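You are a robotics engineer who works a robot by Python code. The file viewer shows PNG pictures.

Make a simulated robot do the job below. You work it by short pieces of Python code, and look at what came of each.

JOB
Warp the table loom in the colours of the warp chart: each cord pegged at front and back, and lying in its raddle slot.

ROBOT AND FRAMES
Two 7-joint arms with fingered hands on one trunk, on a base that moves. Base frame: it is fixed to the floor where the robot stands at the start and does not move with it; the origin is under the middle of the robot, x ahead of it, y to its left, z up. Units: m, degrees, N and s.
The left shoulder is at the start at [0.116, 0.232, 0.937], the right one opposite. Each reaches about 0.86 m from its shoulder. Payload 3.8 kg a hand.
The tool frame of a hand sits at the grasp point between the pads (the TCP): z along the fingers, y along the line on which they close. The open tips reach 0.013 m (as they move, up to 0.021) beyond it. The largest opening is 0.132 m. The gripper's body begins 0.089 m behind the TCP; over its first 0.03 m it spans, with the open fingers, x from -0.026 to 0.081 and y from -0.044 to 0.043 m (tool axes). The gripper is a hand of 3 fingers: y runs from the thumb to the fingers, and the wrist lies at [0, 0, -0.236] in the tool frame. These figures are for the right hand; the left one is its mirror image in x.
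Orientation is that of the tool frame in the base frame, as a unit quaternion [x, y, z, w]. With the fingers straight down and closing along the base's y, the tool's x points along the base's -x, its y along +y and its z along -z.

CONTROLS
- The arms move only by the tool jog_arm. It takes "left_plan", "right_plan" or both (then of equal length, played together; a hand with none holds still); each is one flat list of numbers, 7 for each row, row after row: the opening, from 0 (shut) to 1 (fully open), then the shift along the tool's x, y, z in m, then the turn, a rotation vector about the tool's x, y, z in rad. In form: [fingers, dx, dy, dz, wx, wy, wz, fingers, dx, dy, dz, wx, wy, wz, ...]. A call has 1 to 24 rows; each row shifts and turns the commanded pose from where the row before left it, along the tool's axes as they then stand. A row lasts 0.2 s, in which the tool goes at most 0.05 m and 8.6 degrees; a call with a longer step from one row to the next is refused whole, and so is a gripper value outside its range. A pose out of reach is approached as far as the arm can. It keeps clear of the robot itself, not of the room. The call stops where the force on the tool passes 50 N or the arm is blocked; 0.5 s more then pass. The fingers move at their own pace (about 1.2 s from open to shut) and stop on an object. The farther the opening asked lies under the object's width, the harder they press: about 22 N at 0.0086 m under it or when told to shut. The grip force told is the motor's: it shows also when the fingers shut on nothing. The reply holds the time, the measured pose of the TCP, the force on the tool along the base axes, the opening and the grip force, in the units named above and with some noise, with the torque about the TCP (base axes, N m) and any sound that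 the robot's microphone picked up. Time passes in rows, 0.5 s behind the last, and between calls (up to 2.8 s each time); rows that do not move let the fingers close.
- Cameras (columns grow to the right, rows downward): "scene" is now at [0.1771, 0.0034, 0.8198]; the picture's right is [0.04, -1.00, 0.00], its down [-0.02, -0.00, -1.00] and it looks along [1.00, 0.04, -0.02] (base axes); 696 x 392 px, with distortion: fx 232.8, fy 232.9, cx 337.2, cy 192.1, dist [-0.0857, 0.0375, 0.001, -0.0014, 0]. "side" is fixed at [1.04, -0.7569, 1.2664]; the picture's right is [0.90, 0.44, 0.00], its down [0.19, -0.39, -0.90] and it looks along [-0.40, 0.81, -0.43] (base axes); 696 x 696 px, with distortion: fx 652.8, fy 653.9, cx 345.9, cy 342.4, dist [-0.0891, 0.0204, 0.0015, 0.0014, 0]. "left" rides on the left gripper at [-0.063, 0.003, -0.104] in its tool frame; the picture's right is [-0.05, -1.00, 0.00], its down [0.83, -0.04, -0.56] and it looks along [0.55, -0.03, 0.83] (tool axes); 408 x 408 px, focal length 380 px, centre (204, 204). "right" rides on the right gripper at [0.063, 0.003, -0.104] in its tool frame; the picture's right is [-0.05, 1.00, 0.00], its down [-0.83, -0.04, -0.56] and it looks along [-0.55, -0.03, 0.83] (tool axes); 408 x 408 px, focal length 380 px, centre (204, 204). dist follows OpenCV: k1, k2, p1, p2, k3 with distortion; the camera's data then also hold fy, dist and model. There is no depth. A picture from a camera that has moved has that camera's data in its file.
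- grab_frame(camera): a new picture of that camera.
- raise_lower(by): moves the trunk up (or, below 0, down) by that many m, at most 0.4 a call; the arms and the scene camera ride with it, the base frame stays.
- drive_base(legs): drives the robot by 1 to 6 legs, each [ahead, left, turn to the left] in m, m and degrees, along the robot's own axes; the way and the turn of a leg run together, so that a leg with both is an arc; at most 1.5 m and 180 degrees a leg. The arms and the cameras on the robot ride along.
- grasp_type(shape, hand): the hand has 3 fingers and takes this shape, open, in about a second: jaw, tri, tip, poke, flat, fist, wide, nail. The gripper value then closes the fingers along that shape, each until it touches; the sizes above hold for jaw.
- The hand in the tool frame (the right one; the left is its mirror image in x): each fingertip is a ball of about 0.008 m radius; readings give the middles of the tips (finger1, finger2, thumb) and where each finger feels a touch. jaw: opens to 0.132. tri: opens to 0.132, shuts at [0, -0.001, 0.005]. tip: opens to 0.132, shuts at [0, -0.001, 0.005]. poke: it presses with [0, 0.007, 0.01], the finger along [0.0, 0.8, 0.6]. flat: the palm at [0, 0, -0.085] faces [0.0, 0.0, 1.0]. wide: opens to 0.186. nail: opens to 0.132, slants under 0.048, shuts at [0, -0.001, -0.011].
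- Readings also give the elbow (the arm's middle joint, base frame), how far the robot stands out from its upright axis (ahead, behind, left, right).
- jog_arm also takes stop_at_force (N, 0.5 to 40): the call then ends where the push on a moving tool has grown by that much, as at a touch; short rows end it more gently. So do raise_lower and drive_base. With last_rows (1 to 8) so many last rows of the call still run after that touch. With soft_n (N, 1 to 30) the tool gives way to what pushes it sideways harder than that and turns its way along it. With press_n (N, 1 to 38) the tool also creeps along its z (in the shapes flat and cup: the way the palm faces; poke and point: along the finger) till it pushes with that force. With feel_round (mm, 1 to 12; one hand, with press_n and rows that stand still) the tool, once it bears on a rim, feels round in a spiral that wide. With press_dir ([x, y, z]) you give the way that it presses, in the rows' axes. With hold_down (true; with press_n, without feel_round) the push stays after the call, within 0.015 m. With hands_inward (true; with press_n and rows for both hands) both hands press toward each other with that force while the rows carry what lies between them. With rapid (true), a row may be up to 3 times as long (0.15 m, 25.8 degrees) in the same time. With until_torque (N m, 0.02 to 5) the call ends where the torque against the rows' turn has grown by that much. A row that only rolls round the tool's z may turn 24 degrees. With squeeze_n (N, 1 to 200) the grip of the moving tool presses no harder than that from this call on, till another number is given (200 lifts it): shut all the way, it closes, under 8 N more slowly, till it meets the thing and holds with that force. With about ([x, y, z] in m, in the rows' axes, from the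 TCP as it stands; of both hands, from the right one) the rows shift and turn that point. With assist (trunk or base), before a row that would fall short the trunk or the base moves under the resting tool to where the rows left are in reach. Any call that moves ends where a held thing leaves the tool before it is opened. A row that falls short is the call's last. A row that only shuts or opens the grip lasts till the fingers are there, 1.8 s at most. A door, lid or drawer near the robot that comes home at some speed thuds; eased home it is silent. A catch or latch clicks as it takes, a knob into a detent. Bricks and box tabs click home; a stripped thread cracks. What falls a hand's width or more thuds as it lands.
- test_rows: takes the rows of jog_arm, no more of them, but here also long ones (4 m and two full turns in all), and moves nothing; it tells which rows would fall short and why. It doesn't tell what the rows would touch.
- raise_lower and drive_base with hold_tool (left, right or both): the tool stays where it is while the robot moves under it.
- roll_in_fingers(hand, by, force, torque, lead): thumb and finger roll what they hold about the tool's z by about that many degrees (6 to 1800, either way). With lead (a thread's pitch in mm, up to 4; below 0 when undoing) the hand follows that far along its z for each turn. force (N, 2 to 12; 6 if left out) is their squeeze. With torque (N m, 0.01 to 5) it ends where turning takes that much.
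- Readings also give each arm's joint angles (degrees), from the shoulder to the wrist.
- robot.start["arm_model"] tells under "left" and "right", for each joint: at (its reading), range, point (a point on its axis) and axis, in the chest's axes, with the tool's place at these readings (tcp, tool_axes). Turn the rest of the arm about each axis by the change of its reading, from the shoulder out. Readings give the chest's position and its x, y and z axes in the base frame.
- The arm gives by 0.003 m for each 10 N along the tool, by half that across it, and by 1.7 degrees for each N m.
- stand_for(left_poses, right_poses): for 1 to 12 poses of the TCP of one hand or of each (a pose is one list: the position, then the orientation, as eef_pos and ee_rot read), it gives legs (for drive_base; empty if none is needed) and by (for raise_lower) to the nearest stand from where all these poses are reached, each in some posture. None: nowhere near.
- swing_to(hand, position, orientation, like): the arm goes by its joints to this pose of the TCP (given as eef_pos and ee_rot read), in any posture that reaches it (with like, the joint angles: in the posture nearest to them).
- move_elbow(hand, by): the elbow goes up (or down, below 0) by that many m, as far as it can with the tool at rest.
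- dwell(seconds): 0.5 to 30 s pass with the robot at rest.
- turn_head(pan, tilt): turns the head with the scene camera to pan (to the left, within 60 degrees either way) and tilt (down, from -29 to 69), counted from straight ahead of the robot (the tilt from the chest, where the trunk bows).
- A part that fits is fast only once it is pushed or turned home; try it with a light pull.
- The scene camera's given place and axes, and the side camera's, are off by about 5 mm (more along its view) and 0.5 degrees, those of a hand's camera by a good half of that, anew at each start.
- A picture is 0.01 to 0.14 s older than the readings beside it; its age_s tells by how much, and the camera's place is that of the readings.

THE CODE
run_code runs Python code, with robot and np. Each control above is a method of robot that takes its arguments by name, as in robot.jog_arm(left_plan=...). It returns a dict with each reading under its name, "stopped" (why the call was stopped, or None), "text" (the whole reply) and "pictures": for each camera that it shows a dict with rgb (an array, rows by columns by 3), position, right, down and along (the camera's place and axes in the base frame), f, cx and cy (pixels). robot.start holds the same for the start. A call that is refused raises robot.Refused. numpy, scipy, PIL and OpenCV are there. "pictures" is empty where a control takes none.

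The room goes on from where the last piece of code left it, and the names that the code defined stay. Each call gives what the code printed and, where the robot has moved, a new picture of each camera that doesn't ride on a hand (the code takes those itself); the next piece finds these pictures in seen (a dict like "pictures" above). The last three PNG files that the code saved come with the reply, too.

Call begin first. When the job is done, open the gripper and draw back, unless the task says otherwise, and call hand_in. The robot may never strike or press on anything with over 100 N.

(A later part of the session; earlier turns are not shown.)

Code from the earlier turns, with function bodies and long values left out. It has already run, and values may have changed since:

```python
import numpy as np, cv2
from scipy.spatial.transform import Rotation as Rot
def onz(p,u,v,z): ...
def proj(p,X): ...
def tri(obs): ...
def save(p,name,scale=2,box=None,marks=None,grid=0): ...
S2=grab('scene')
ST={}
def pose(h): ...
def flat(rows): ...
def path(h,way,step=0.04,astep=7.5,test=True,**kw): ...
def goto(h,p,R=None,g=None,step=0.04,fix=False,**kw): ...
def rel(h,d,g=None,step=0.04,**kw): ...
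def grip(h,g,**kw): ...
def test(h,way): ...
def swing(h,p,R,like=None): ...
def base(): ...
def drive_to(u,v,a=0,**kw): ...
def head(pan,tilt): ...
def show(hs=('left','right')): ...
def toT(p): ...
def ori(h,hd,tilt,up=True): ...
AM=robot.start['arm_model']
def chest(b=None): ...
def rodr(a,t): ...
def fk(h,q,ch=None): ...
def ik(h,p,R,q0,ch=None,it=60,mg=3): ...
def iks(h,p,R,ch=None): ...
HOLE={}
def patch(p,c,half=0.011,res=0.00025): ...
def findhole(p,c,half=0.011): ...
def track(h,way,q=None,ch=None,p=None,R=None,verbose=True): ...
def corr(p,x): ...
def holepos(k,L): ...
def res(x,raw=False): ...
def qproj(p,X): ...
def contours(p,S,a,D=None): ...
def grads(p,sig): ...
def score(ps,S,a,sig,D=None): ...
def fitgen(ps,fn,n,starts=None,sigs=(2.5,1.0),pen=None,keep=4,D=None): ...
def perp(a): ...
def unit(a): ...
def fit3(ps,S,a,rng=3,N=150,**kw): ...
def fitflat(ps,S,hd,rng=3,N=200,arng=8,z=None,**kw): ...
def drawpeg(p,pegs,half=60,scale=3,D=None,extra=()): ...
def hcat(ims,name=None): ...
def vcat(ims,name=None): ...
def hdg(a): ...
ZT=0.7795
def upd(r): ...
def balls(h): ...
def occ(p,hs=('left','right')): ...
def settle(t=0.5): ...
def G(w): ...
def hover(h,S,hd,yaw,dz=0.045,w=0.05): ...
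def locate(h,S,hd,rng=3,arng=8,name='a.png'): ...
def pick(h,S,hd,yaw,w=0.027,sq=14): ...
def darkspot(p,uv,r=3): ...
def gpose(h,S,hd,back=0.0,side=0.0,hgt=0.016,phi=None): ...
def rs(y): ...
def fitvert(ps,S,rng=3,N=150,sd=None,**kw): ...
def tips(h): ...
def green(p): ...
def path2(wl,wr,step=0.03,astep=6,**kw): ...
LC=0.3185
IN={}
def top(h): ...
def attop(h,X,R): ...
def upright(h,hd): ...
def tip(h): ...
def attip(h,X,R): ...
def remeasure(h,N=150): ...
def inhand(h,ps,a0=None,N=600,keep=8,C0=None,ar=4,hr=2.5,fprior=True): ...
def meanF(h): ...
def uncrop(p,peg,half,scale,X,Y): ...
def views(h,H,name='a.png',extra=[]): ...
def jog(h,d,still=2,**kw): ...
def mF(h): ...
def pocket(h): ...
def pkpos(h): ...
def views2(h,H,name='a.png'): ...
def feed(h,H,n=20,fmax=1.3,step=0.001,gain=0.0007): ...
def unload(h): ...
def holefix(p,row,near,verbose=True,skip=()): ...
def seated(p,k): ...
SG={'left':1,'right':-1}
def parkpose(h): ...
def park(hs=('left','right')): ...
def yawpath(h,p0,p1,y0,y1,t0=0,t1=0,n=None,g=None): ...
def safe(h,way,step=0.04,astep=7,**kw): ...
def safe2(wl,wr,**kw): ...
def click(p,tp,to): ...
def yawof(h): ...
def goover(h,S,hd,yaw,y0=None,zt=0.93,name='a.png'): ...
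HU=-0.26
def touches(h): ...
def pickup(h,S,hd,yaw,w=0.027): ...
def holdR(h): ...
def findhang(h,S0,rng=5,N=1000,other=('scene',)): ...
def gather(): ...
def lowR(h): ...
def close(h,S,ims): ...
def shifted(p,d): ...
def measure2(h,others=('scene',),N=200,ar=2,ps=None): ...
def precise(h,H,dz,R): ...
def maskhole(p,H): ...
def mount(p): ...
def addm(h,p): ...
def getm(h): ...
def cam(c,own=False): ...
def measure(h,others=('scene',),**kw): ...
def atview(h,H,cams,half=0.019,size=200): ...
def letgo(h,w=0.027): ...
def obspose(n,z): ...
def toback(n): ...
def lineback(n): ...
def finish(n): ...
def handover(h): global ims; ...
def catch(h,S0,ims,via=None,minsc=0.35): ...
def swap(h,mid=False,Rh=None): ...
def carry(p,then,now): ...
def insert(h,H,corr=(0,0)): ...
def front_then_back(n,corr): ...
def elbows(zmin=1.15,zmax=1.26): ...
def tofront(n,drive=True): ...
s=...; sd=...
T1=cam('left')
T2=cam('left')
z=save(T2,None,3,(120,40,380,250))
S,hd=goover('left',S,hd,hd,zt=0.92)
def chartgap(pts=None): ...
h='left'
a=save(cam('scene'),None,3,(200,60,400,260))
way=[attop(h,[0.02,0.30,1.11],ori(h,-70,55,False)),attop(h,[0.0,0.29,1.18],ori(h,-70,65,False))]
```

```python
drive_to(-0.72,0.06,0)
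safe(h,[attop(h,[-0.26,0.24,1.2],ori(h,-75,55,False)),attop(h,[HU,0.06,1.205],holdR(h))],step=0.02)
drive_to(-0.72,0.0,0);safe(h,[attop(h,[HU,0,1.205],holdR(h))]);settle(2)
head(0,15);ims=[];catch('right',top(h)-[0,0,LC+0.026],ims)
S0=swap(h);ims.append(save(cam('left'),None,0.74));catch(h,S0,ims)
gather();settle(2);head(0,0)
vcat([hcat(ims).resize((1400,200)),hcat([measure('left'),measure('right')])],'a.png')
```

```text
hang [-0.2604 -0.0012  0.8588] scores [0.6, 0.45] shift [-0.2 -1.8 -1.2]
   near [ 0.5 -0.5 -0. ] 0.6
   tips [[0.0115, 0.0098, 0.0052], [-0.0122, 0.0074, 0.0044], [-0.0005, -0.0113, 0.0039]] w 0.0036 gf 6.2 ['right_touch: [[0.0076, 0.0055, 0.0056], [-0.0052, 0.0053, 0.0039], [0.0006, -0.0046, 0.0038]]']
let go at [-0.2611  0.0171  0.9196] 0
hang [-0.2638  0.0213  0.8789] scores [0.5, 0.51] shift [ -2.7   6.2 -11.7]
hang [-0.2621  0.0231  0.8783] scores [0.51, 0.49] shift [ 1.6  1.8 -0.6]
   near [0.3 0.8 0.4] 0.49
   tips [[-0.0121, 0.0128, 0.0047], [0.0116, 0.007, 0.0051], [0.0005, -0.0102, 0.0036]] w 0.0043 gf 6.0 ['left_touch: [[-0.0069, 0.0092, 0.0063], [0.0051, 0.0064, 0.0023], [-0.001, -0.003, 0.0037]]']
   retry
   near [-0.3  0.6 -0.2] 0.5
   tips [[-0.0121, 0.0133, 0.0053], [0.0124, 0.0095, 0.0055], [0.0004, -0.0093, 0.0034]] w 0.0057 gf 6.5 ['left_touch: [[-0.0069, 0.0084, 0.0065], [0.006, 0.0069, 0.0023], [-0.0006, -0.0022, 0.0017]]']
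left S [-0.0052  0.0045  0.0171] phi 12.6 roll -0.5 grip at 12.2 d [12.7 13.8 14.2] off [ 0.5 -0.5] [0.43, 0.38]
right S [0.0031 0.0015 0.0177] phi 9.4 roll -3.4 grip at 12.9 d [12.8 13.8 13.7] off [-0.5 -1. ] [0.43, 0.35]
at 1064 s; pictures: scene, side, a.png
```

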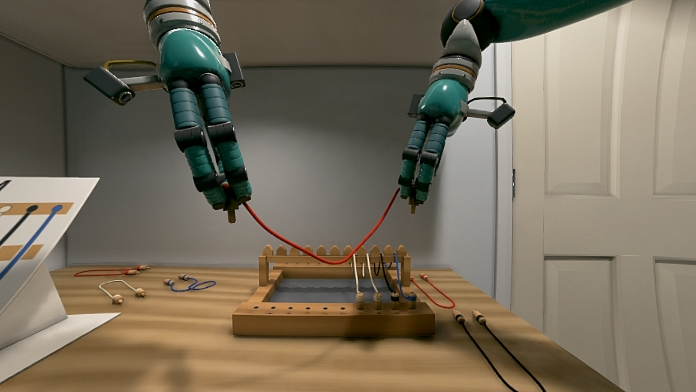

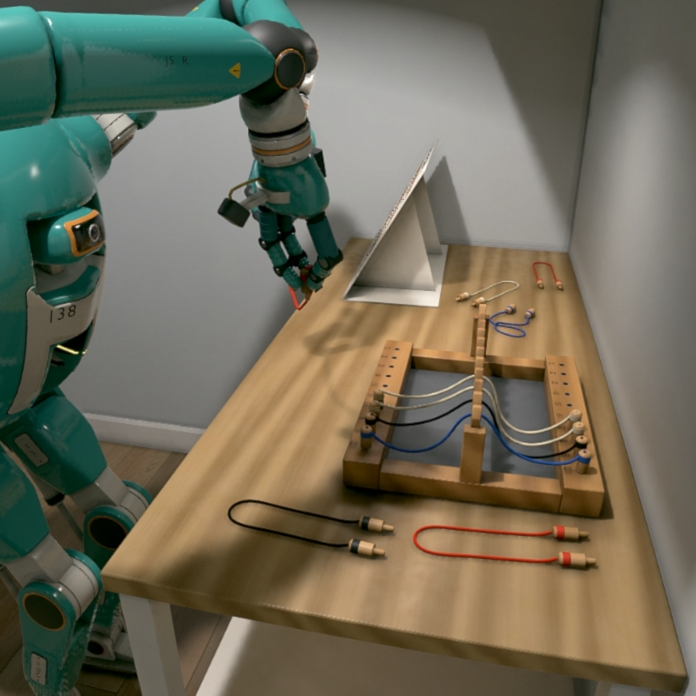

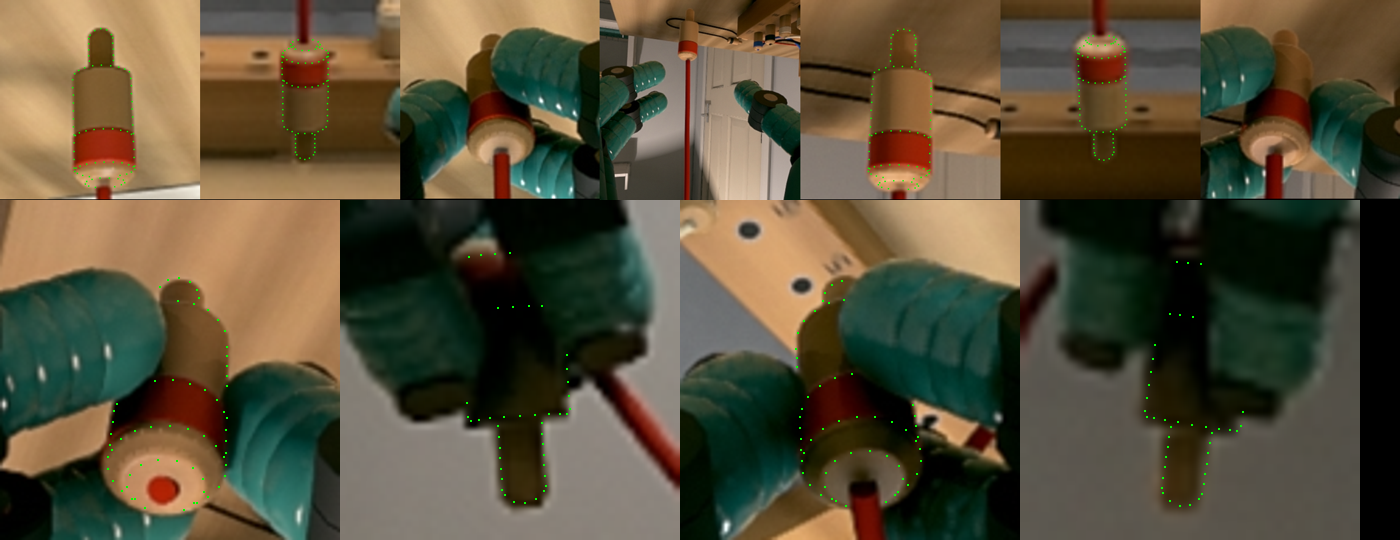

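```python
def toback(n):
    Hb=HOLE['b',n];vh=Hb[1]
    P,R=pose('left')
    safe('left',[(P+[-0.01,0.09,0.06],ori('left',-85,25,False),G(0.05))]);elbows()
    Rr=upright('right',45)
    safe('right',[attop('right',[0.12,vh,0.99],Rr),attip('right',Hb+[0,0,0.06],Rr)],step=0.02)
    safe('left',[([0.0,vh+0.13,0.98],ori('left',-85,30,False),G(0.10))],step=0.03);elbows()
    safe('left',[obspose(n,0.905)],step=0.03);elbows();settle();print('gap',chartgap())
    return lineback(n)
n=6;tofront(n).save('a.png');print('gap',chartgap())
```

```text
left S [-0.0032  0.0035  0.018 ] phi 7.0 roll -4.0 grip at 13.1 d [13.7 13.6 13.9] off [ 0.  -0.5  0.1 -0.2] [0.36, 0.4, 0.42]
   corrected [ 0.1 -0.2 -0.8]
left p [-0.12   -0.0118  0.8572] x [ 0.04 -0.99  0.12] z [-0.07 -0.12 -0.99] w 0.0056 gf 6.4 F [-0.4  1.   0.6] q [118.3, 33.7, -93.8, 97.7, -77.1, 64.5, 87.0] elb [-0.15  0.29  1.18]
right p [ 0.0569 -0.0175  0.9968] x [-0.7  -0.69 -0.16] z [ 0.08  0.15 -0.99] w 0.0027 gf 6.1 F [-0.1  0.2  0. ] q [122.7, 47.2, -87.4, 73.4, 110.1, -79.4, -83.7] elb [-0.17 -0.27  1.22]
base [-0.542  0.048 -0.2  ] trunk [-0.419, 0.063] t 1088.5
   model tip-hole [-0.6  0.5  7. ]
gap 0.131
at 1089 s; pictures: scene, side, a.png
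```

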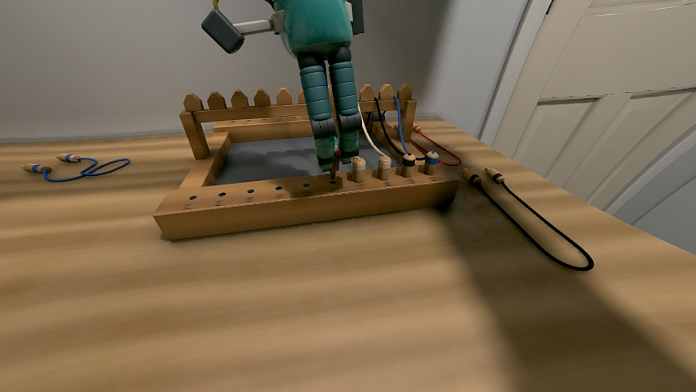

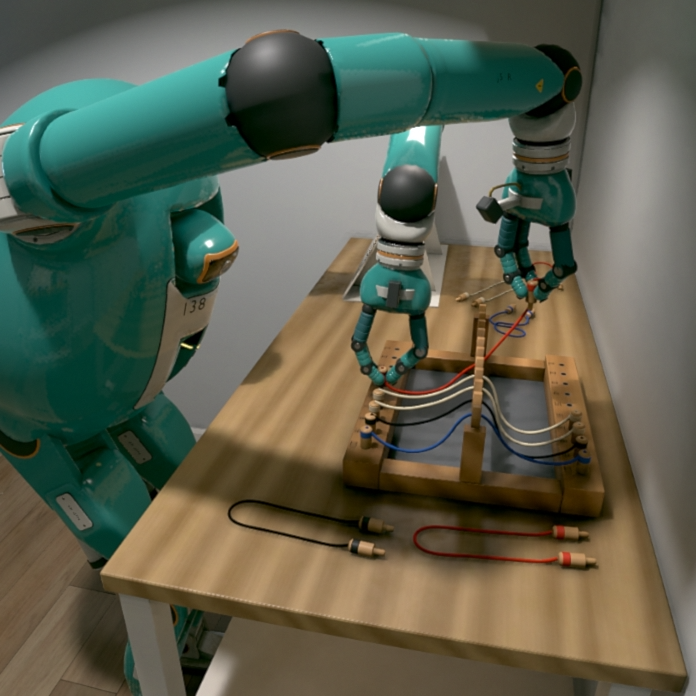

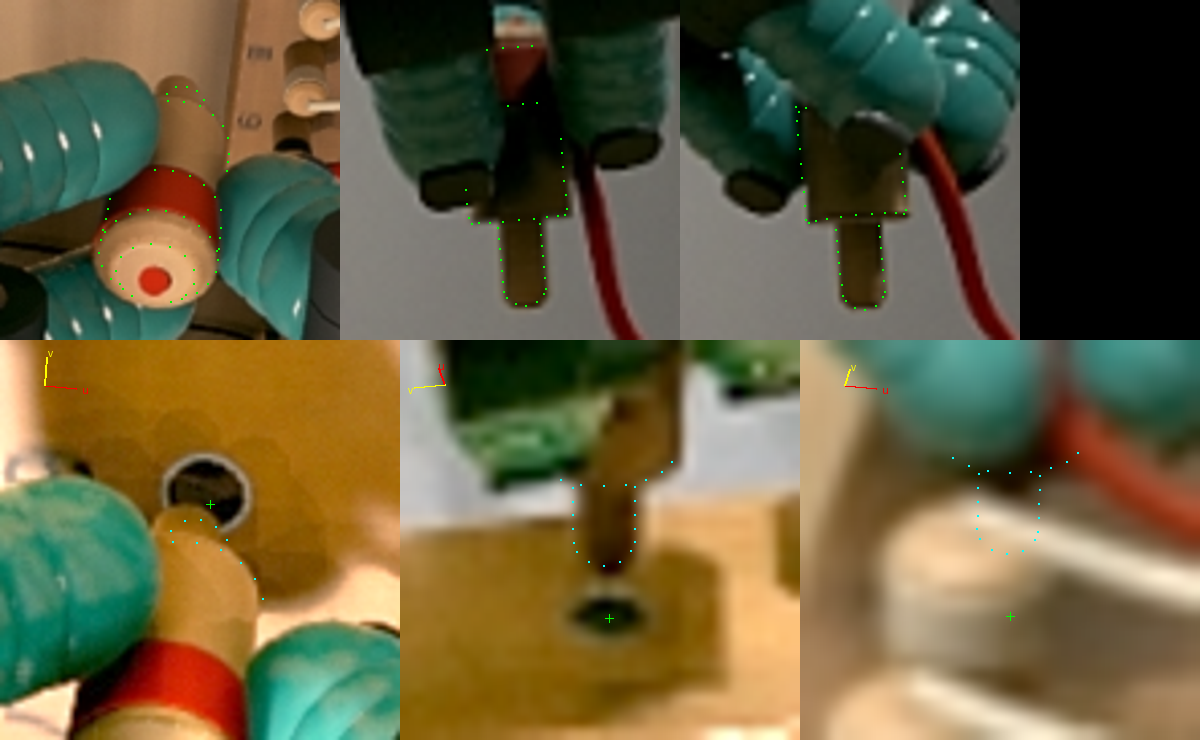

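```python
front_then_back(6,(1.2,0.2))
```

```text
stage1 2.2:-0.1 2.3:-0.2 0.5:0.1 -0.0:-0.2 -0.9:-0.1 -0.9:0.5 -2.5:0.8 -2.9:1.4 -3.0:2.0 -6.5:1.5 lat [-0.56  0.14] [ 1.5 -1.2]
   !! heard: snap
   stage2 -7.0:2.3 -6.7:3.1 -7.2:4.0 -8.1:4.3 -8.0:5.5 -8.4:5.9 -11.2:5.3 -12.2:4.8 -12.9:4.6 -13.3:5.9 -14.6:8.1 -14.9:8.3 -15.2:10.1 lat [-0.6   0.41] [ 1.9 -0.5] snap True lowest tip 0.0089
snap
   tips [[0.0118, 0.0076, 0.0051], [-0.0115, 0.0082, 0.0061], [-0.0005, -0.0113, 0.0039]] w 0.0027 gf 6.5 ['right_touch: [[0.0065, 0.005, 0.0059], [-0.0064, 0.005, 0.0053], [-0.0008, -0.005, 0.0036]]']
gap 0.135
right S [0.0004 0.0027 0.0176] phi 2.7 roll 0.2 grip at 12.5 d [12.9 12.6 14. ] off [-0.6  0.5] [0.33, 0.22]
   corrected [ 0.3  1.2 -0.6]
   model tip-hole [0.7 0.7 5.7]
left p [0.0993 0.0808 0.8677] x [ 0.15 -0.85  0.5 ] z [ 0.08 -0.49 -0.87] w 0.0991 gf 0.0 F [0.3 0.7 0.2] q [120.0, 40.1, -118.7, 63.3, -26.0, 44.3, 27.6] elb [-0.15  0.34  1.2 ]
right p [ 0.1285 -0.0136  0.8555] x [-0.71 -0.7  -0.05] z [ 0.03  0.03 -1.  ] w 0.0027 gf 6.1 F [-0.7  0.3  0. ] q [110.4, 21.2, -89.7, 29.7, 104.3, -79.7, -104.3] elb [-0.15 -0.15  1.13]
base [-0.542  0.048 -0.2  ] trunk [-0.419, 0.063] t 1137.2
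at 1137 s; pictures: scene, side, a.png
```

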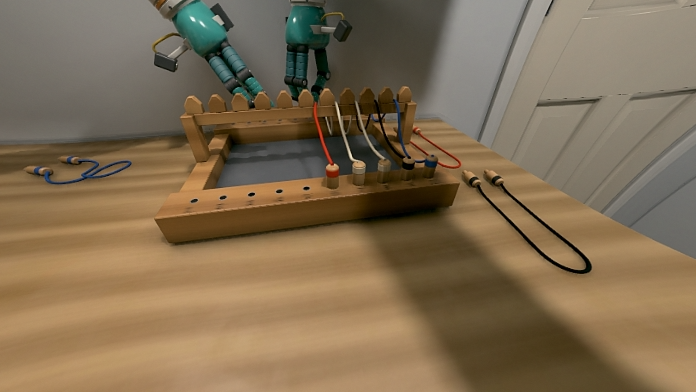

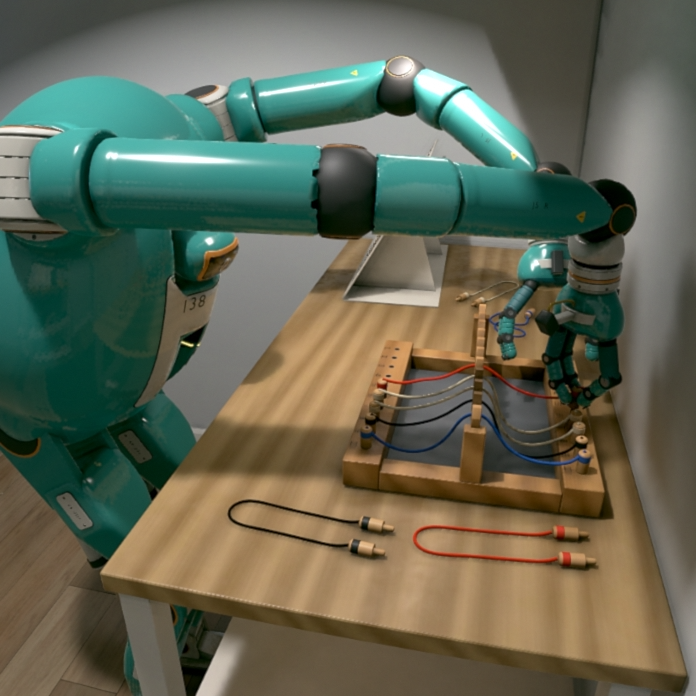

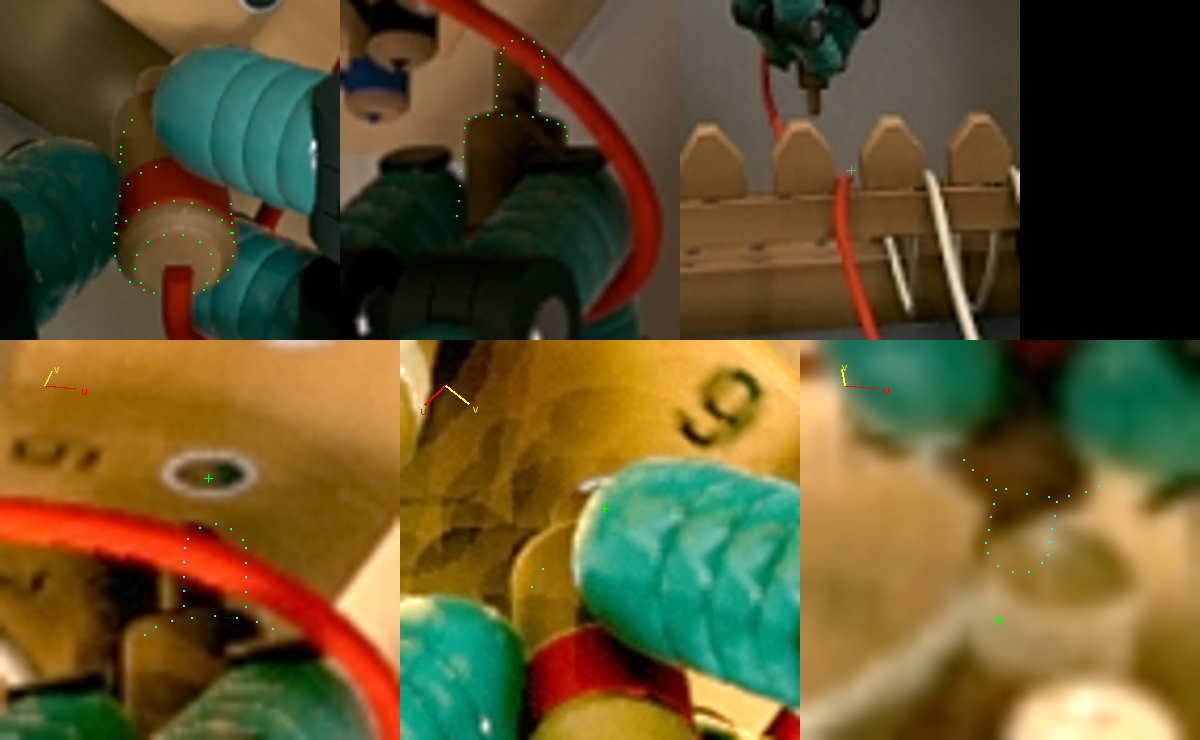

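```python
def lineback(n,redo=False):
    Hb=HOLE['b',n]
    if redo: safe2([obspose(n,0.905)],[attip('right',Hb+[0,0,0.06],pose('right')[1])],step=0.012);settle()
    m=measure('right',('left','scene'),ar=1.3,N=300);Rr=upright('right',45)
    s=cam('scene');u,w=proj(s,[0,Hb[1],0.885]);sl=save(s,None,4.25,(u-40,w-40,u+40,w+40),marks=[(u,w)])
    safe2([obspose(n,0.868)],[attip('right',Hb+[0,0,0.02],Rr)],step=0.012)
    precise('right',Hb,0.006,Rr)
    return vcat([hcat([m,sl]),atview('right',Hb,('left','right','side'))])
IN['right']=(np.array([0.0028,0.0018,0.0177]),unit([0.155,-0.03,0.99]))
lineback(6,True).save('a.png')
```

```text
right S [0.0018 0.002  0.0183] phi 7.0 roll -2.0 grip at 13.4 d [12.7 13.  13.8] off [-0.9  0.1  0.1  0.8] [0.37, 0.23, 0.25]
   corrected [ 0.8  0.3 -0.8]
   model tip-hole [-0.4  0.3  5.3]
at 1144 s; pictures: scene, side, a.png
```

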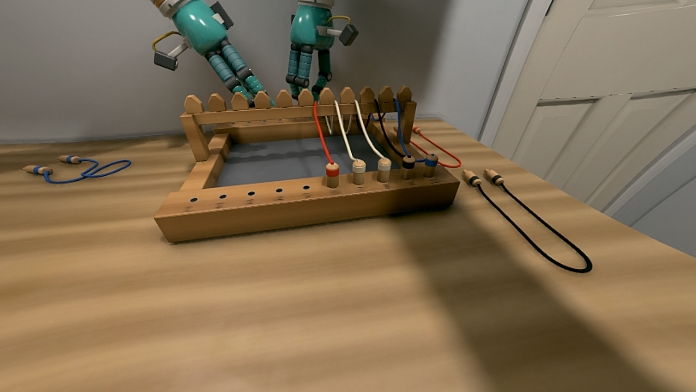

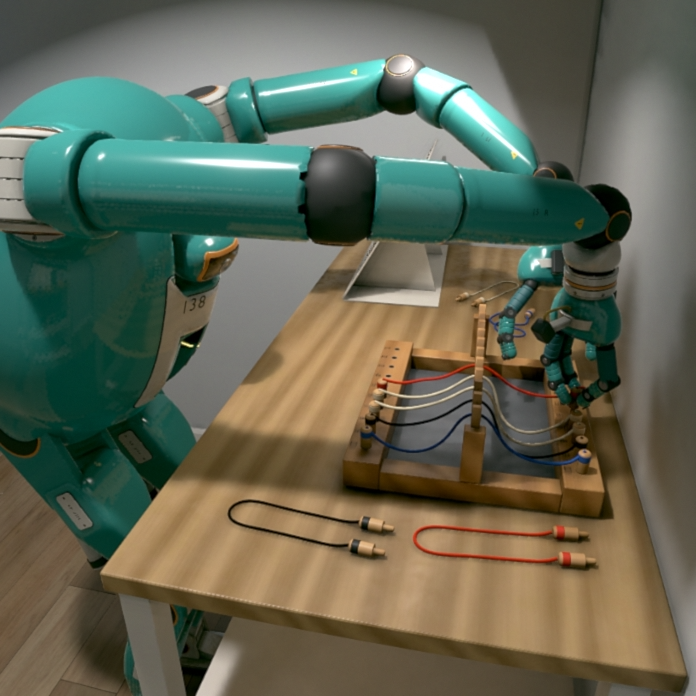

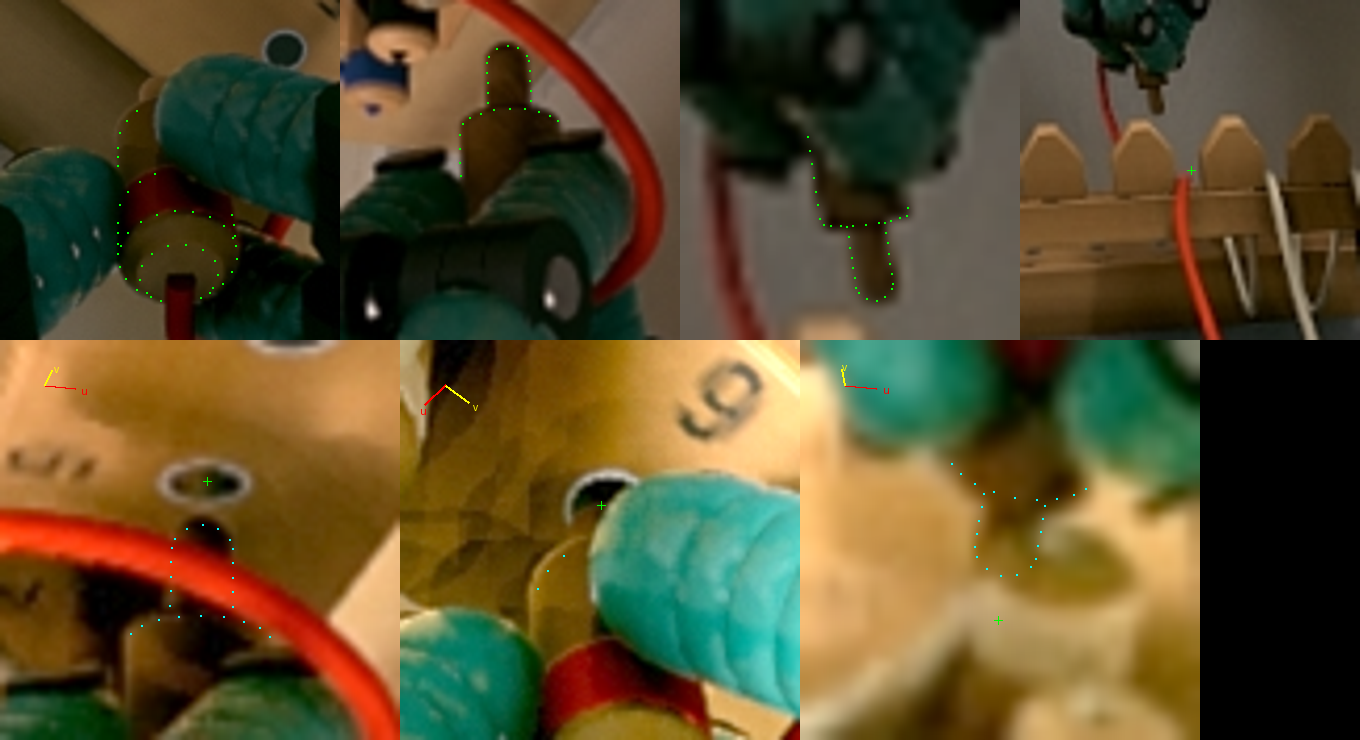

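```python
r_=insert('right',HOLE['b',6],(0.2,1.0));print(r_)
if r_=='snap':
    im=finish(6);drive_to(-0.56,0.1,0);head(25,20);elbows()
    safe('left',[([-0.05,0.27,1.0],ori('left',-60,0,False),G(0.11))]);elbows()
    safe('left',[([0.03,0.36,0.93],ori('left',-30,0,False))]);elbows();settle();show('left');print('gap',chartgap())
    T1=cam('left');hcat([im,save(T1,None,1.6,grid=40)],'a.png')
else: atview('right',HOLE['b',6],('left','right','side')).save('a.png')
```

```text
stage1 2.7:0.1 0.9:-0.3 0.1:-0.4 -0.7:0.0 -1.0:0.7 -2.4:1.5 -2.3:1.8 -4.3:1.8 -5.3:2.0 -5.4:3.2 lat [-0.45 -0.11] [0.8 1.5]
   !! heard: snap
   stage2 -5.9:3.5 -6.0:3.7 -6.9:4.6 -7.2:4.8 -8.9:5.8 -9.3:6.8 -10.1:4.7 -11.9:5.5 -13.0:5.8 -13.3:8.5 -13.4:8.4 -13.0:10.4 lat [-0.5   0.02] [ 0.7 -0.6] snap True lowest tip 0.0111
snap
   holes [[-0.0, -0.0], [-0.1, 0.1], [-0.1, 0.1]]
   seated ('b', 6) height -0.2 score 0.47
left p [0.0283 0.3598 0.9301] x [ 0.87 -0.5   0.01] z [ 0.01 -0.01 -1.  ] w 0.1102 gf 0.1 F [ 0.2  0.7 -0.5] q [116.0, 65.1, -95.2, 79.2, -73.0, 79.7, 96.3] elb [-0.23  0.51  1.21]
base [-0.56  0.1  -0.1 ] trunk [-0.42, 0.062] t 1191.9
gap 0.092
at 1192 s; pictures: scene, side, a.png
```

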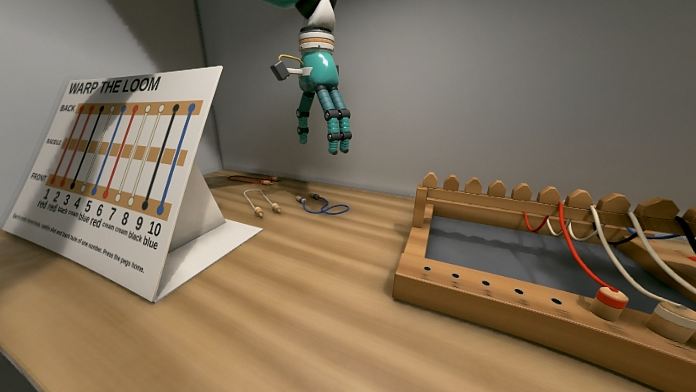

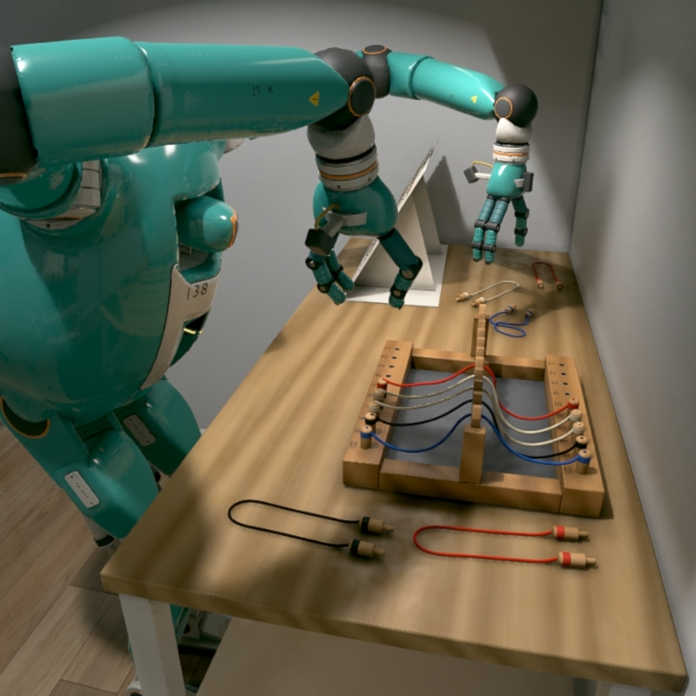

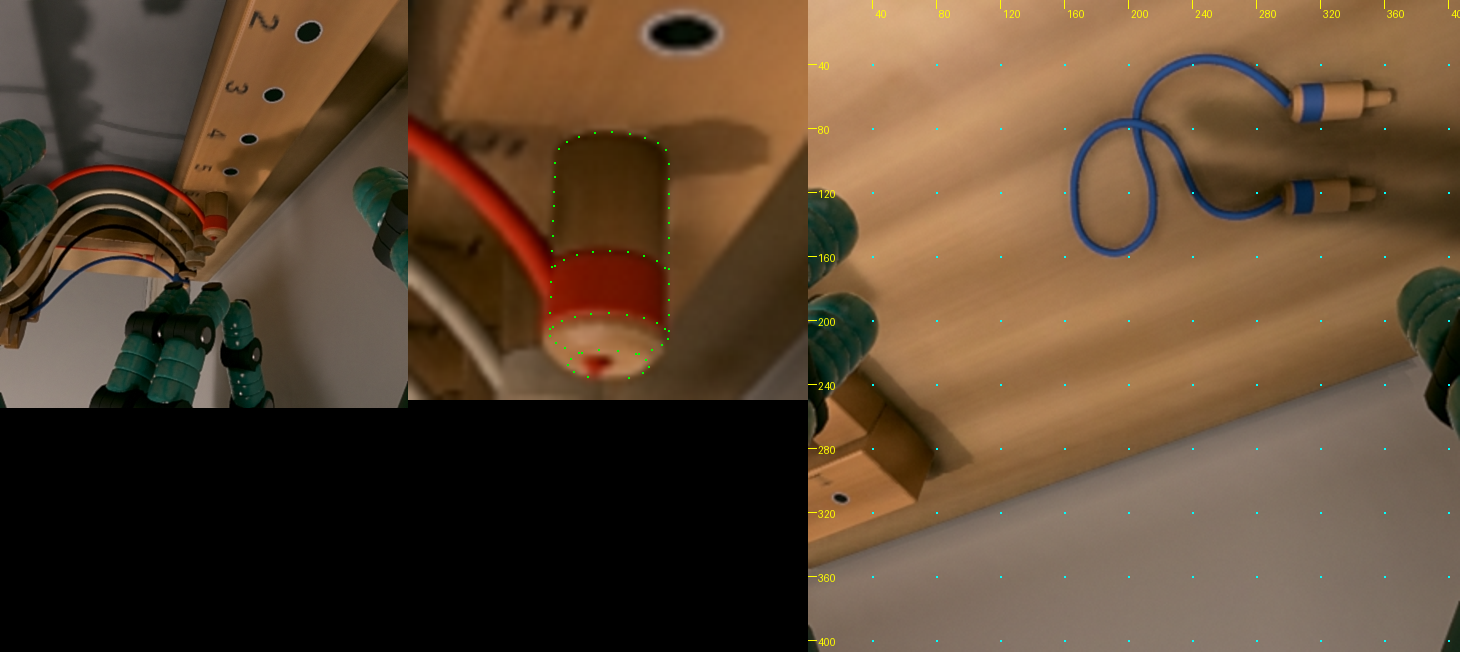

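```python
S,hd=click(T1,(355,120),(296,123));Sn=click(T1,(367,58),(302,63))
sd=cam('side')
CL1=click(sd,(455.5,300.5),(469,294));CL2=click(sd,(471.5,305.5),(485,298.5));RL1=click(sd,(541.5,290),(539,279));RL2=click(sd,(561,291),(558,280))
def swivels(h,p,R,ch,q0):
    q,e,pts=ik(h,p,R,q0,ch)
    if e>0.002: return []
    out=[];rg=np.array(AM[h]['range'])
    for sgn in (1,-1):
        qq=q.copy()
        for k in range(14):
            P,Q,pts,ax=fk(h,qq,ch);J=np.vstack([np.cross(ax,P-pts).T,0.2*ax.T]);nv=np.linalg.svd(J)[2][-1];nv=nv*np.sign(nv[2])*sgn
            e=np.r_[p-P,0.2*Rot.from_matrix(R@Q.T).as_rotvec()]
            if np.any(qq<rg[:,0]+2) or np.any(qq>rg[:,1]-2): break
            if np.linalg.norm(e)<0.004: out.append((chartgap(pts),qq.copy(),pts[3]))
            qq=qq+np.degrees(np.linalg.pinv(J,1e-3)@e)+nv*8
    return out
def bestgap(S_,hd_,yaw,bs):
    M,R,g=hover('left',S_,hd_,yaw,dz=0)
    for b in bs:
        o=swivels('left',M,R,chest(b),[110,50,-90,60,-75,75,(yaw+130+180)%360-180])
        if o: g_,q,e=max(o,key=lambda t:t[0]);print('  ',b,'gap',g_,q.round().astype(int),e.round(2))
        else: print('  ',b,'no')
bs=[[-0.54,v,0] for v in (0.0,0.08,0.16,0.25,0.33)]
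print('blue');bestgap(S,hd,hd-180,bs)
print('cream');bestgap(*CL1,CL1[1],bs)
print('red');bestgap(*RL1,RL1[1],bs)
```

```text
clicked S [0.0984 0.4238 0.7863] hd 66.3 len 0.0397
clicked S [0.062  0.4404 0.7863] hd 67.5 len 0.0398
clicked S [-0.0399  0.4648  0.7863] hd -120.5 len 0.0491
clicked S [-0.0074  0.446   0.7863] hd -120.0 len 0.0506
clicked S [0.1236 0.5774 0.7863] hd -88.9 len 0.0686
clicked S [0.1639 0.5808 0.7863] hd -89.5 len 0.0684
blue
   [-0.54, 0.0, 0] gap 0.037 [ 113   50 -144   43  -26   59  -32] [-0.17  0.36  1.16]
   [-0.54, 0.08, 0] gap 0.044 [ 118   46 -144   54  -30   55  -20] [-0.16  0.41  1.18]
   [-0.54, 0.16, 0] gap 0.052 [ 121   40 -143   57  -31   53  -10] [-0.16  0.46  1.19]
   [-0.54, 0.25, 0] gap 0.053 [ 123   30 -142   55  -30   53   -2] [-0.15  0.49  1.19]
   [-0.54, 0.33, 0] gap 0.043 [ 122   20 -142   47  -26   57    2] [-0.15  0.52  1.17]
cream
   [-0.54, 0.0, 0] gap -0.006 [ 123   77 -143   81  -53   47  -26] [-0.26  0.47  1.22]
   [-0.54, 0.08, 0] gap -0.0 [ 127   72 -143   91  -59   44  -10] [-0.25  0.53  1.23]
   [-0.54, 0.16, 0] gap 0.007 [ 129   64 -142   97  -62   41    3] [-0.22  0.57  1.25]
   [-0.54, 0.25, 0] gap 0.014 [ 133   51 -145   98  -56   36   13] [-0.19  0.59  1.26]
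   [-0.54, 0.33, 0] gap 0.017 [ 133   42 -139   96  -57   38   23] [-0.17  0.62  1.25]
red
   [-0.54, 0.0, 0] no
   [-0.54, 0.08, 0] no
   [-0.54, 0.16, 0] no
   [-0.54, 0.25, 0] gap 0.023 [ 111   40 -144   34  -23   64   -2] [-0.15  0.56  1.14]
   [-0.54, 0.33, 0] gap 0.036 [ 116   35 -144   41  -25   60    8] [-0.15  0.61  1.15]
at 1192 s; pictures: none, as the robot has not moved
```

```python
drive_to(-0.54,0.13,0);h='left'
M,R,g=hover(h,S,hd,hd-180)
safe(h,yawpath(h,pose(h)[0],[M[0],M[1],0.92],-30,hd-180,g=g));upd(robot.move_elbow(hand='left',by=0.12));print('gap',chartgap());show(h)
safe(h,[(M,R,g)],step=0.015);upd(robot.move_elbow(hand='left',by=0.05));print('gap',chartgap());show(h)
S,hd=locate(h,S,hd,rng=4,arng=10)
```

```text
!! left hand out of reach, approached as far as the arm can: row 1
gap 0.133
left p [0.0938 0.413  0.9216] x [-0.4  -0.92  0.  ] z [ 0.01 -0.   -1.  ] w 0.0506 gf 0.0 F [-0.1 -0.5 -0.6] q [134.8, 47.4, -146.3, 60.9, -29.9, 63.4, -13.6] elb [-0.18  0.44  1.27]
base [-0.539  0.129 -0.1  ] trunk [-0.419, 0.062] t 1198.1
   !! left hand out of reach, approached as far as the arm can: row 1
gap 0.079
left p [0.0919 0.4124 0.8345] x [-0.41 -0.91 -0.01] z [-0.    0.01 -1.  ] w 0.0506 gf 0.2 F [ 0.3  0.1 -0.7] q [124.5, 43.6, -145.5, 58.9, -30.1, 55.7, -14.0] elb [-0.17  0.44  1.22]
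base [-0.54   0.129 -0.1  ] trunk [-0.419, 0.062] t 1201.0
peg [0.0984 0.4257 0.7863] 66.7 score 0.69 shift [0.  1.9 0.1]
at 1202 s; pictures: scene, side, a.png
```

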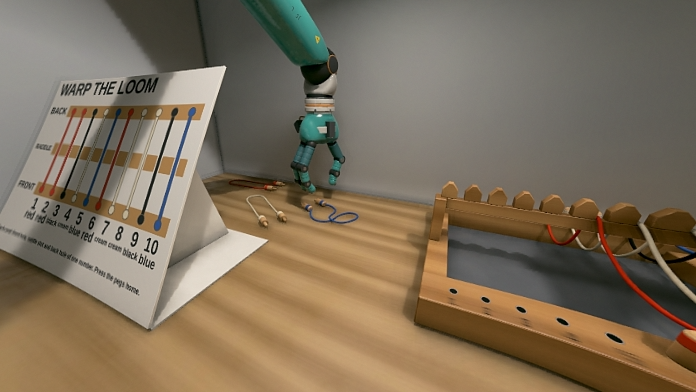

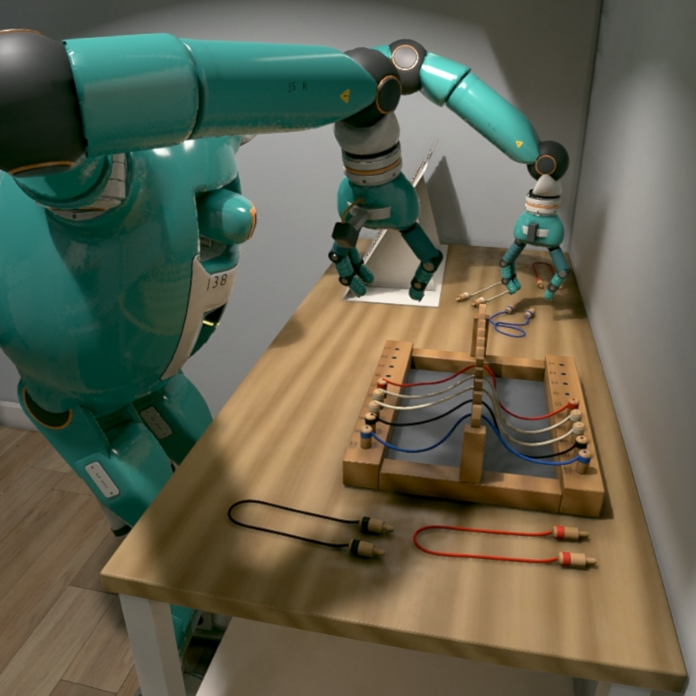

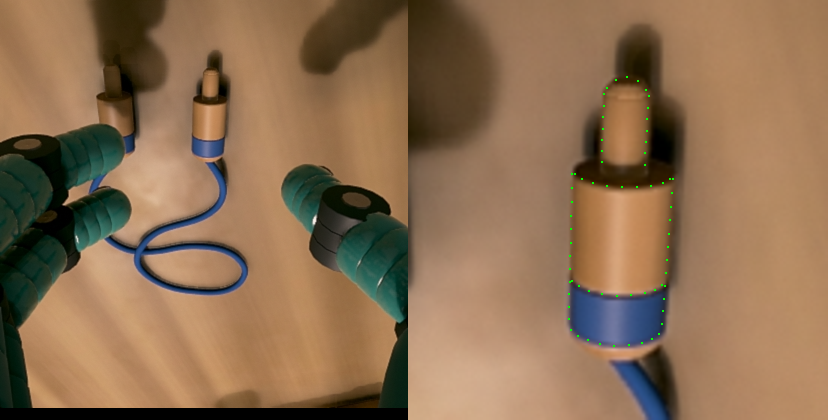

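```python
def fromleft(h='left'):
    safe(h,[attop(h,[0.04,0.35,1.02],ori(h,-80,30,False))],step=0.015,astep=3);elbows()
    safe(h,[attop(h,[0.02,0.31,1.11],ori(h,-70,55,False))],step=0.012,astep=3);elbows()
    safe(h,[attop(h,[0.0,0.29,1.185],ori(h,-70,65,False))],step=0.012,astep=3);settle(1);show(h)
def tohand(h='left'):
    b=base();drive_to(-0.72,b[1],0)
    safe(h,[attop(h,[-0.26,0.25,1.2],ori(h,-75,55,False)),attop(h,[HU,b[1],1.205],holdR(h))],step=0.02)
    drive_to(-0.72,0.0,0);safe(h,[attop(h,[HU,0,1.205],holdR(h))]);elbows();settle(2)
pickup(h,S,hd,hd-180);print('gap',chartgap())
safe(h,[attop(h,[0.07,0.38,0.92],ori(h,-100,10,False))],step=0.015);elbows();print('gap',chartgap())
fromleft();save(cam('scene'),'b.png',1)
tohand();handover(h)
```

```text
down [-0.0007  0.0002  0.0013]
   tips [[-0.0124, 0.0122, 0.0057], [0.0121, 0.0121, 0.0045], [-0.0007, -0.0119, 0.0038]] w 0.0115 gf 13.9 ['left_touch: [[-0.0117, 0.0074, 0.0064], [0.0118, 0.0069, 0.0054], [-0.0002, -0.0073, 0.005]]']
gap 0.058
gap 0.111
left p [-0.0044  0.2987  1.1755] x [ 0.14 -0.39  0.91] z [ 0.3  -0.86 -0.42] w 0.0115 gf 14.0 F [ 0.  -0.3 -0.7] q [122.1, 95.1, -85.7, 101.7, -22.8, 47.1, 35.8] elb [-0.34  0.64  1.24]
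base [-0.539  0.129 -0.1  ] trunk [-0.417, 0.065] t 1220.3
hang [-0.2604 -0.006   0.8608] scores [0.57, 0.48] shift [-0.8 -4.8  1.5]
   near [ 0.7 -0.1  0.4] 0.58
   tips [[0.0123, 0.0073, 0.0052], [-0.012, 0.01, 0.0061], [-0.0006, -0.0122, 0.0041]] w 0.0049 gf 6.3 ['right_touch: [[0.0056, 0.005, 0.0098], [-0.0073, 0.0057, 0.0042], [-0.0014, -0.0044, 0.0041]]']
let go at [-0.2594  0.0171  0.8896] 7
hang [-0.2488  0.0188  0.8559] scores [0.47, 0.57] shift [10.6  3.7 -4.7]
   near [-1.  -0.1  0.2] 0.49
   tips [[-0.0115, 0.007, 0.0036], [0.0119, 0.0122, 0.005], [-0.0003, -0.0089, 0.0039]] w 0.0029 gf 2.8 ['left_touch: [-, [0.0086, 0.0087, 0.0055], [0.0022, -0.0033, 0.0042]]']
   retry
   near [-0.1 -0.6  0.6] 0.49
   tips [[-0.0121, 0.0034, 0.0042], [0.0124, 0.0128, 0.0049], [-0.0005, -0.01, 0.0044]] w 0.0039 gf 6.1 ['left_touch: [[-0.0031, 0.0035, 0.0062], [0.0086, 0.0076, 0.0037], [0.0033, -0.0042, 0.0033]]']
   retry
   near [ 0.3 -0.6  0.4] 0.49
   tips [[-0.0116, 0.0039, 0.004], [0.0118, 0.0131, 0.005], [0.0001, -0.0112, 0.0034]] w 0.0045 gf 6.1 ['left_touch: [-, [0.0079, 0.0083, 0.0044], [0.0022, -0.0042, 0.0034]]']
   retry
   near [ 1.1 -0.7  0. ] 0.48
   tips [[-0.012, 0.0022, 0.0026], [0.0118, 0.011, 0.0052], [0.0003, -0.0099, 0.0023]] w 0.0035 gf 6.0 ['left_touch: [-, [0.0107, 0.0092, 0.0049], [0.0031, -0.004, 0.0039]]']
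   retry
Traceback (most recent call last):
  File "code85", line 13, in <module>
    tohand();handover(h)
             ~~~~~~~~^^^
  File "code64", line 6, in handover
    S0=swap(h);catch(h,S0,ims)
               ~~~~~^^^^^^^^^^
  File "code65", line 11, in catch
    close(h,S,ims)
    ~~~~~^^^^^^^^^
  File "code54", line 28, in close
    else: hcat(ims,'a.png');raise RuntimeError('bad catch')
                            ^^^^^^^^^^^^^^^^^^^^^^^^^^^^^^^
RuntimeError: bad catch
at 1298 s; pictures: scene, side, b.png, a.png
```

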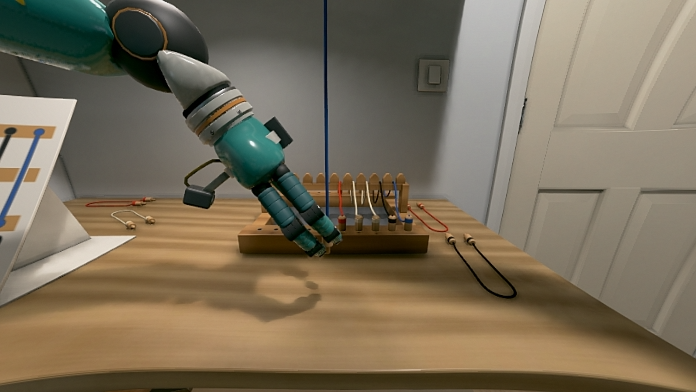

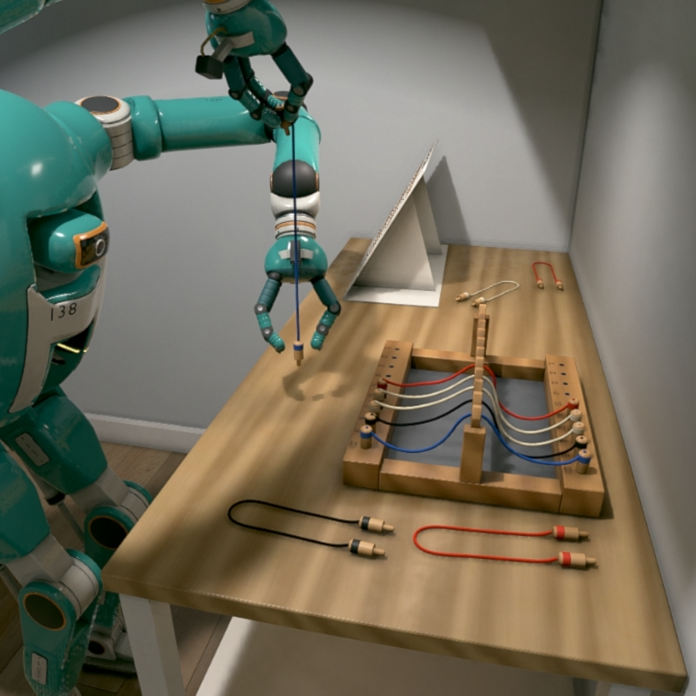

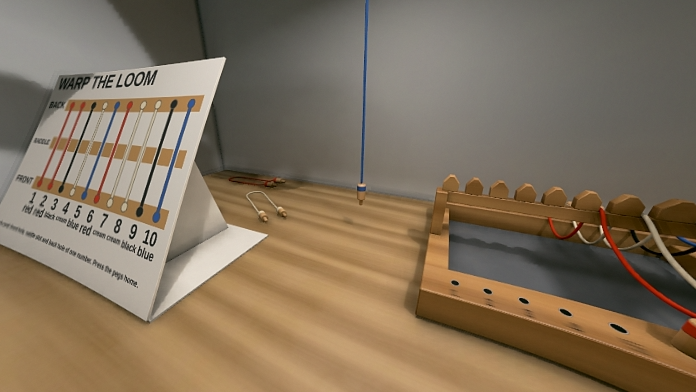

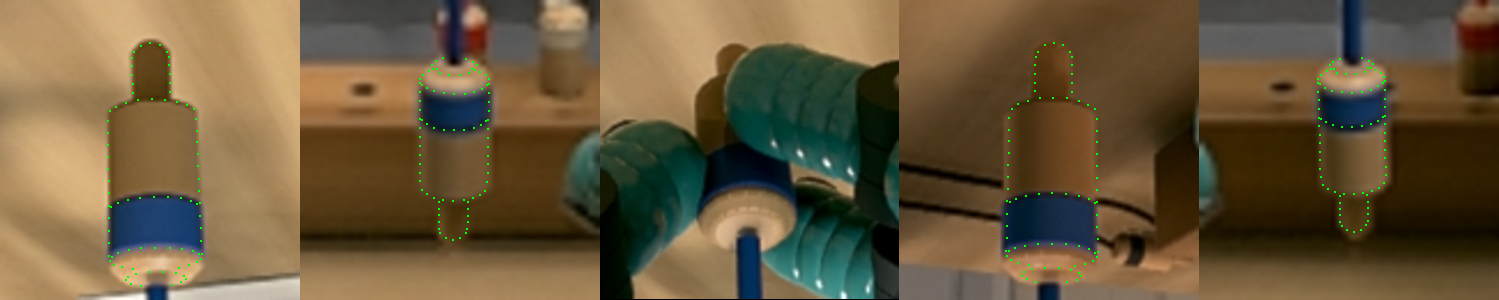

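```python
def close(h,S,ims,bk=None):
    hd=-75*SG[h];bk={'left':0.0003,'right':0.001}[h] if bk is None else bk
    for tr in range(5):
        P_,R_=gpose(h,S,hd,hgt=0.0158,back=bk)
        goto(h,P_,R_,G(0.032),step=0.012);settle()
        a=occ(cam(h,True),(h,));S2,ax,sc,xx=fitvert([a],S,rng=1.2,N=120,sd=1.5);print('   near',xx.round(1),round(sc,2))
        if sc>0.35:
            d=gpose(h,S2,hd,hgt=0.0158,back=bk)[0]-pose(h)[0];jog(h,d,1)
        grip(h,0.0,squeeze_n=6);settle(1);tips(h)
        f=np.array(ST[h+'_fingertips'])
        if touches(h)==3 and ST[h+'_width']>0.002 and abs(f[0,1]-f[1,1])<0.0055: break
        grip(h,G(0.036));settle(2)
        bk+=np.clip((f[0,1]-f[1,1])*0.15,-0.0013,0.0013);print('   retry, back',round(bk,4))
    else: hcat(ims,'a.png');raise RuntimeError('bad catch')
    sg=-SG[h];a0=unit([sg*0.25,-0.08,0.95]);IN[h]=(np.array([0,0.0025,0.005])+0.014*a0,a0)
    ims.append(save(cam(h),None,2.3,(140,110,270,240)))
ims=[];close('left',np.array([-0.2488,0.0188,0.8559]),ims,bk=-0.001)
gather();settle(2);head(0,0)
hcat([measure('left'),measure('right')],'a.png')
```

```text
near [ 1.2 -2.8  1.8] 0.38
   tips [[-0.0117, 0.0043, 0.0032], [0.0119, 0.0145, 0.0057], [0.0, -0.0094, 0.0037]] w 0.0039 gf 6.1 ['left_touch: [-, [0.0101, 0.0093, 0.005], [0.0047, -0.0034, 0.0049]]']
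   retry, back -0.0023
   near [ 1.9 -3.   2.5] 0.32
   tips [[-0.0124, 0.0034, 0.0054], [0.0114, 0.0052, 0.0044], [0.0001, -0.004, 0.0037]] w 0.0 gf 5.9 []
   retry, back -0.0026
   near [ 2.1 -1.5  2.6] 0.31
   tips [[-0.0117, 0.0063, 0.0042], [0.0119, 0.0043, 0.0051], [0.0001, -0.004, 0.0028]] w 0.0 gf 6.5 []
   retry, back -0.0023
   near [ 1.1 -3.3  2.1] 0.34
   tips [[-0.0113, 0.0036, 0.005], [0.0118, 0.0036, 0.0048], [-0.0002, -0.005, 0.0039]] w 0.0002 gf 6.5 []
   retry, back -0.0023
   near [ 1.8 -2.1  2.2] 0.31
   tips [[-0.0115, 0.0033, 0.0045], [0.0114, 0.0041, 0.0053], [-0.0002, -0.005, 0.003]] w 0.0001 gf 5.8 []
   retry, back -0.0024
Traceback (most recent call last):
  File "code86", line 18, in <module>
    ims=[];close('left',np.array([-0.2488,0.0188,0.8559]),ims,bk=-0.001)
           ~~~~~^^^^^^^^^^^^^^^^^^^^^^^^^^^^^^^^^^^^^^^^^^^^^^^^^^^^^^^^
  File "code86", line 15, in close
    else: hcat(ims,'a.png');raise RuntimeError('bad catch')
          ~~~~^^^^^^^^^^^^^
ValueError: max() iterable argument is empty
at 1335 s; pictures: scene, side
```

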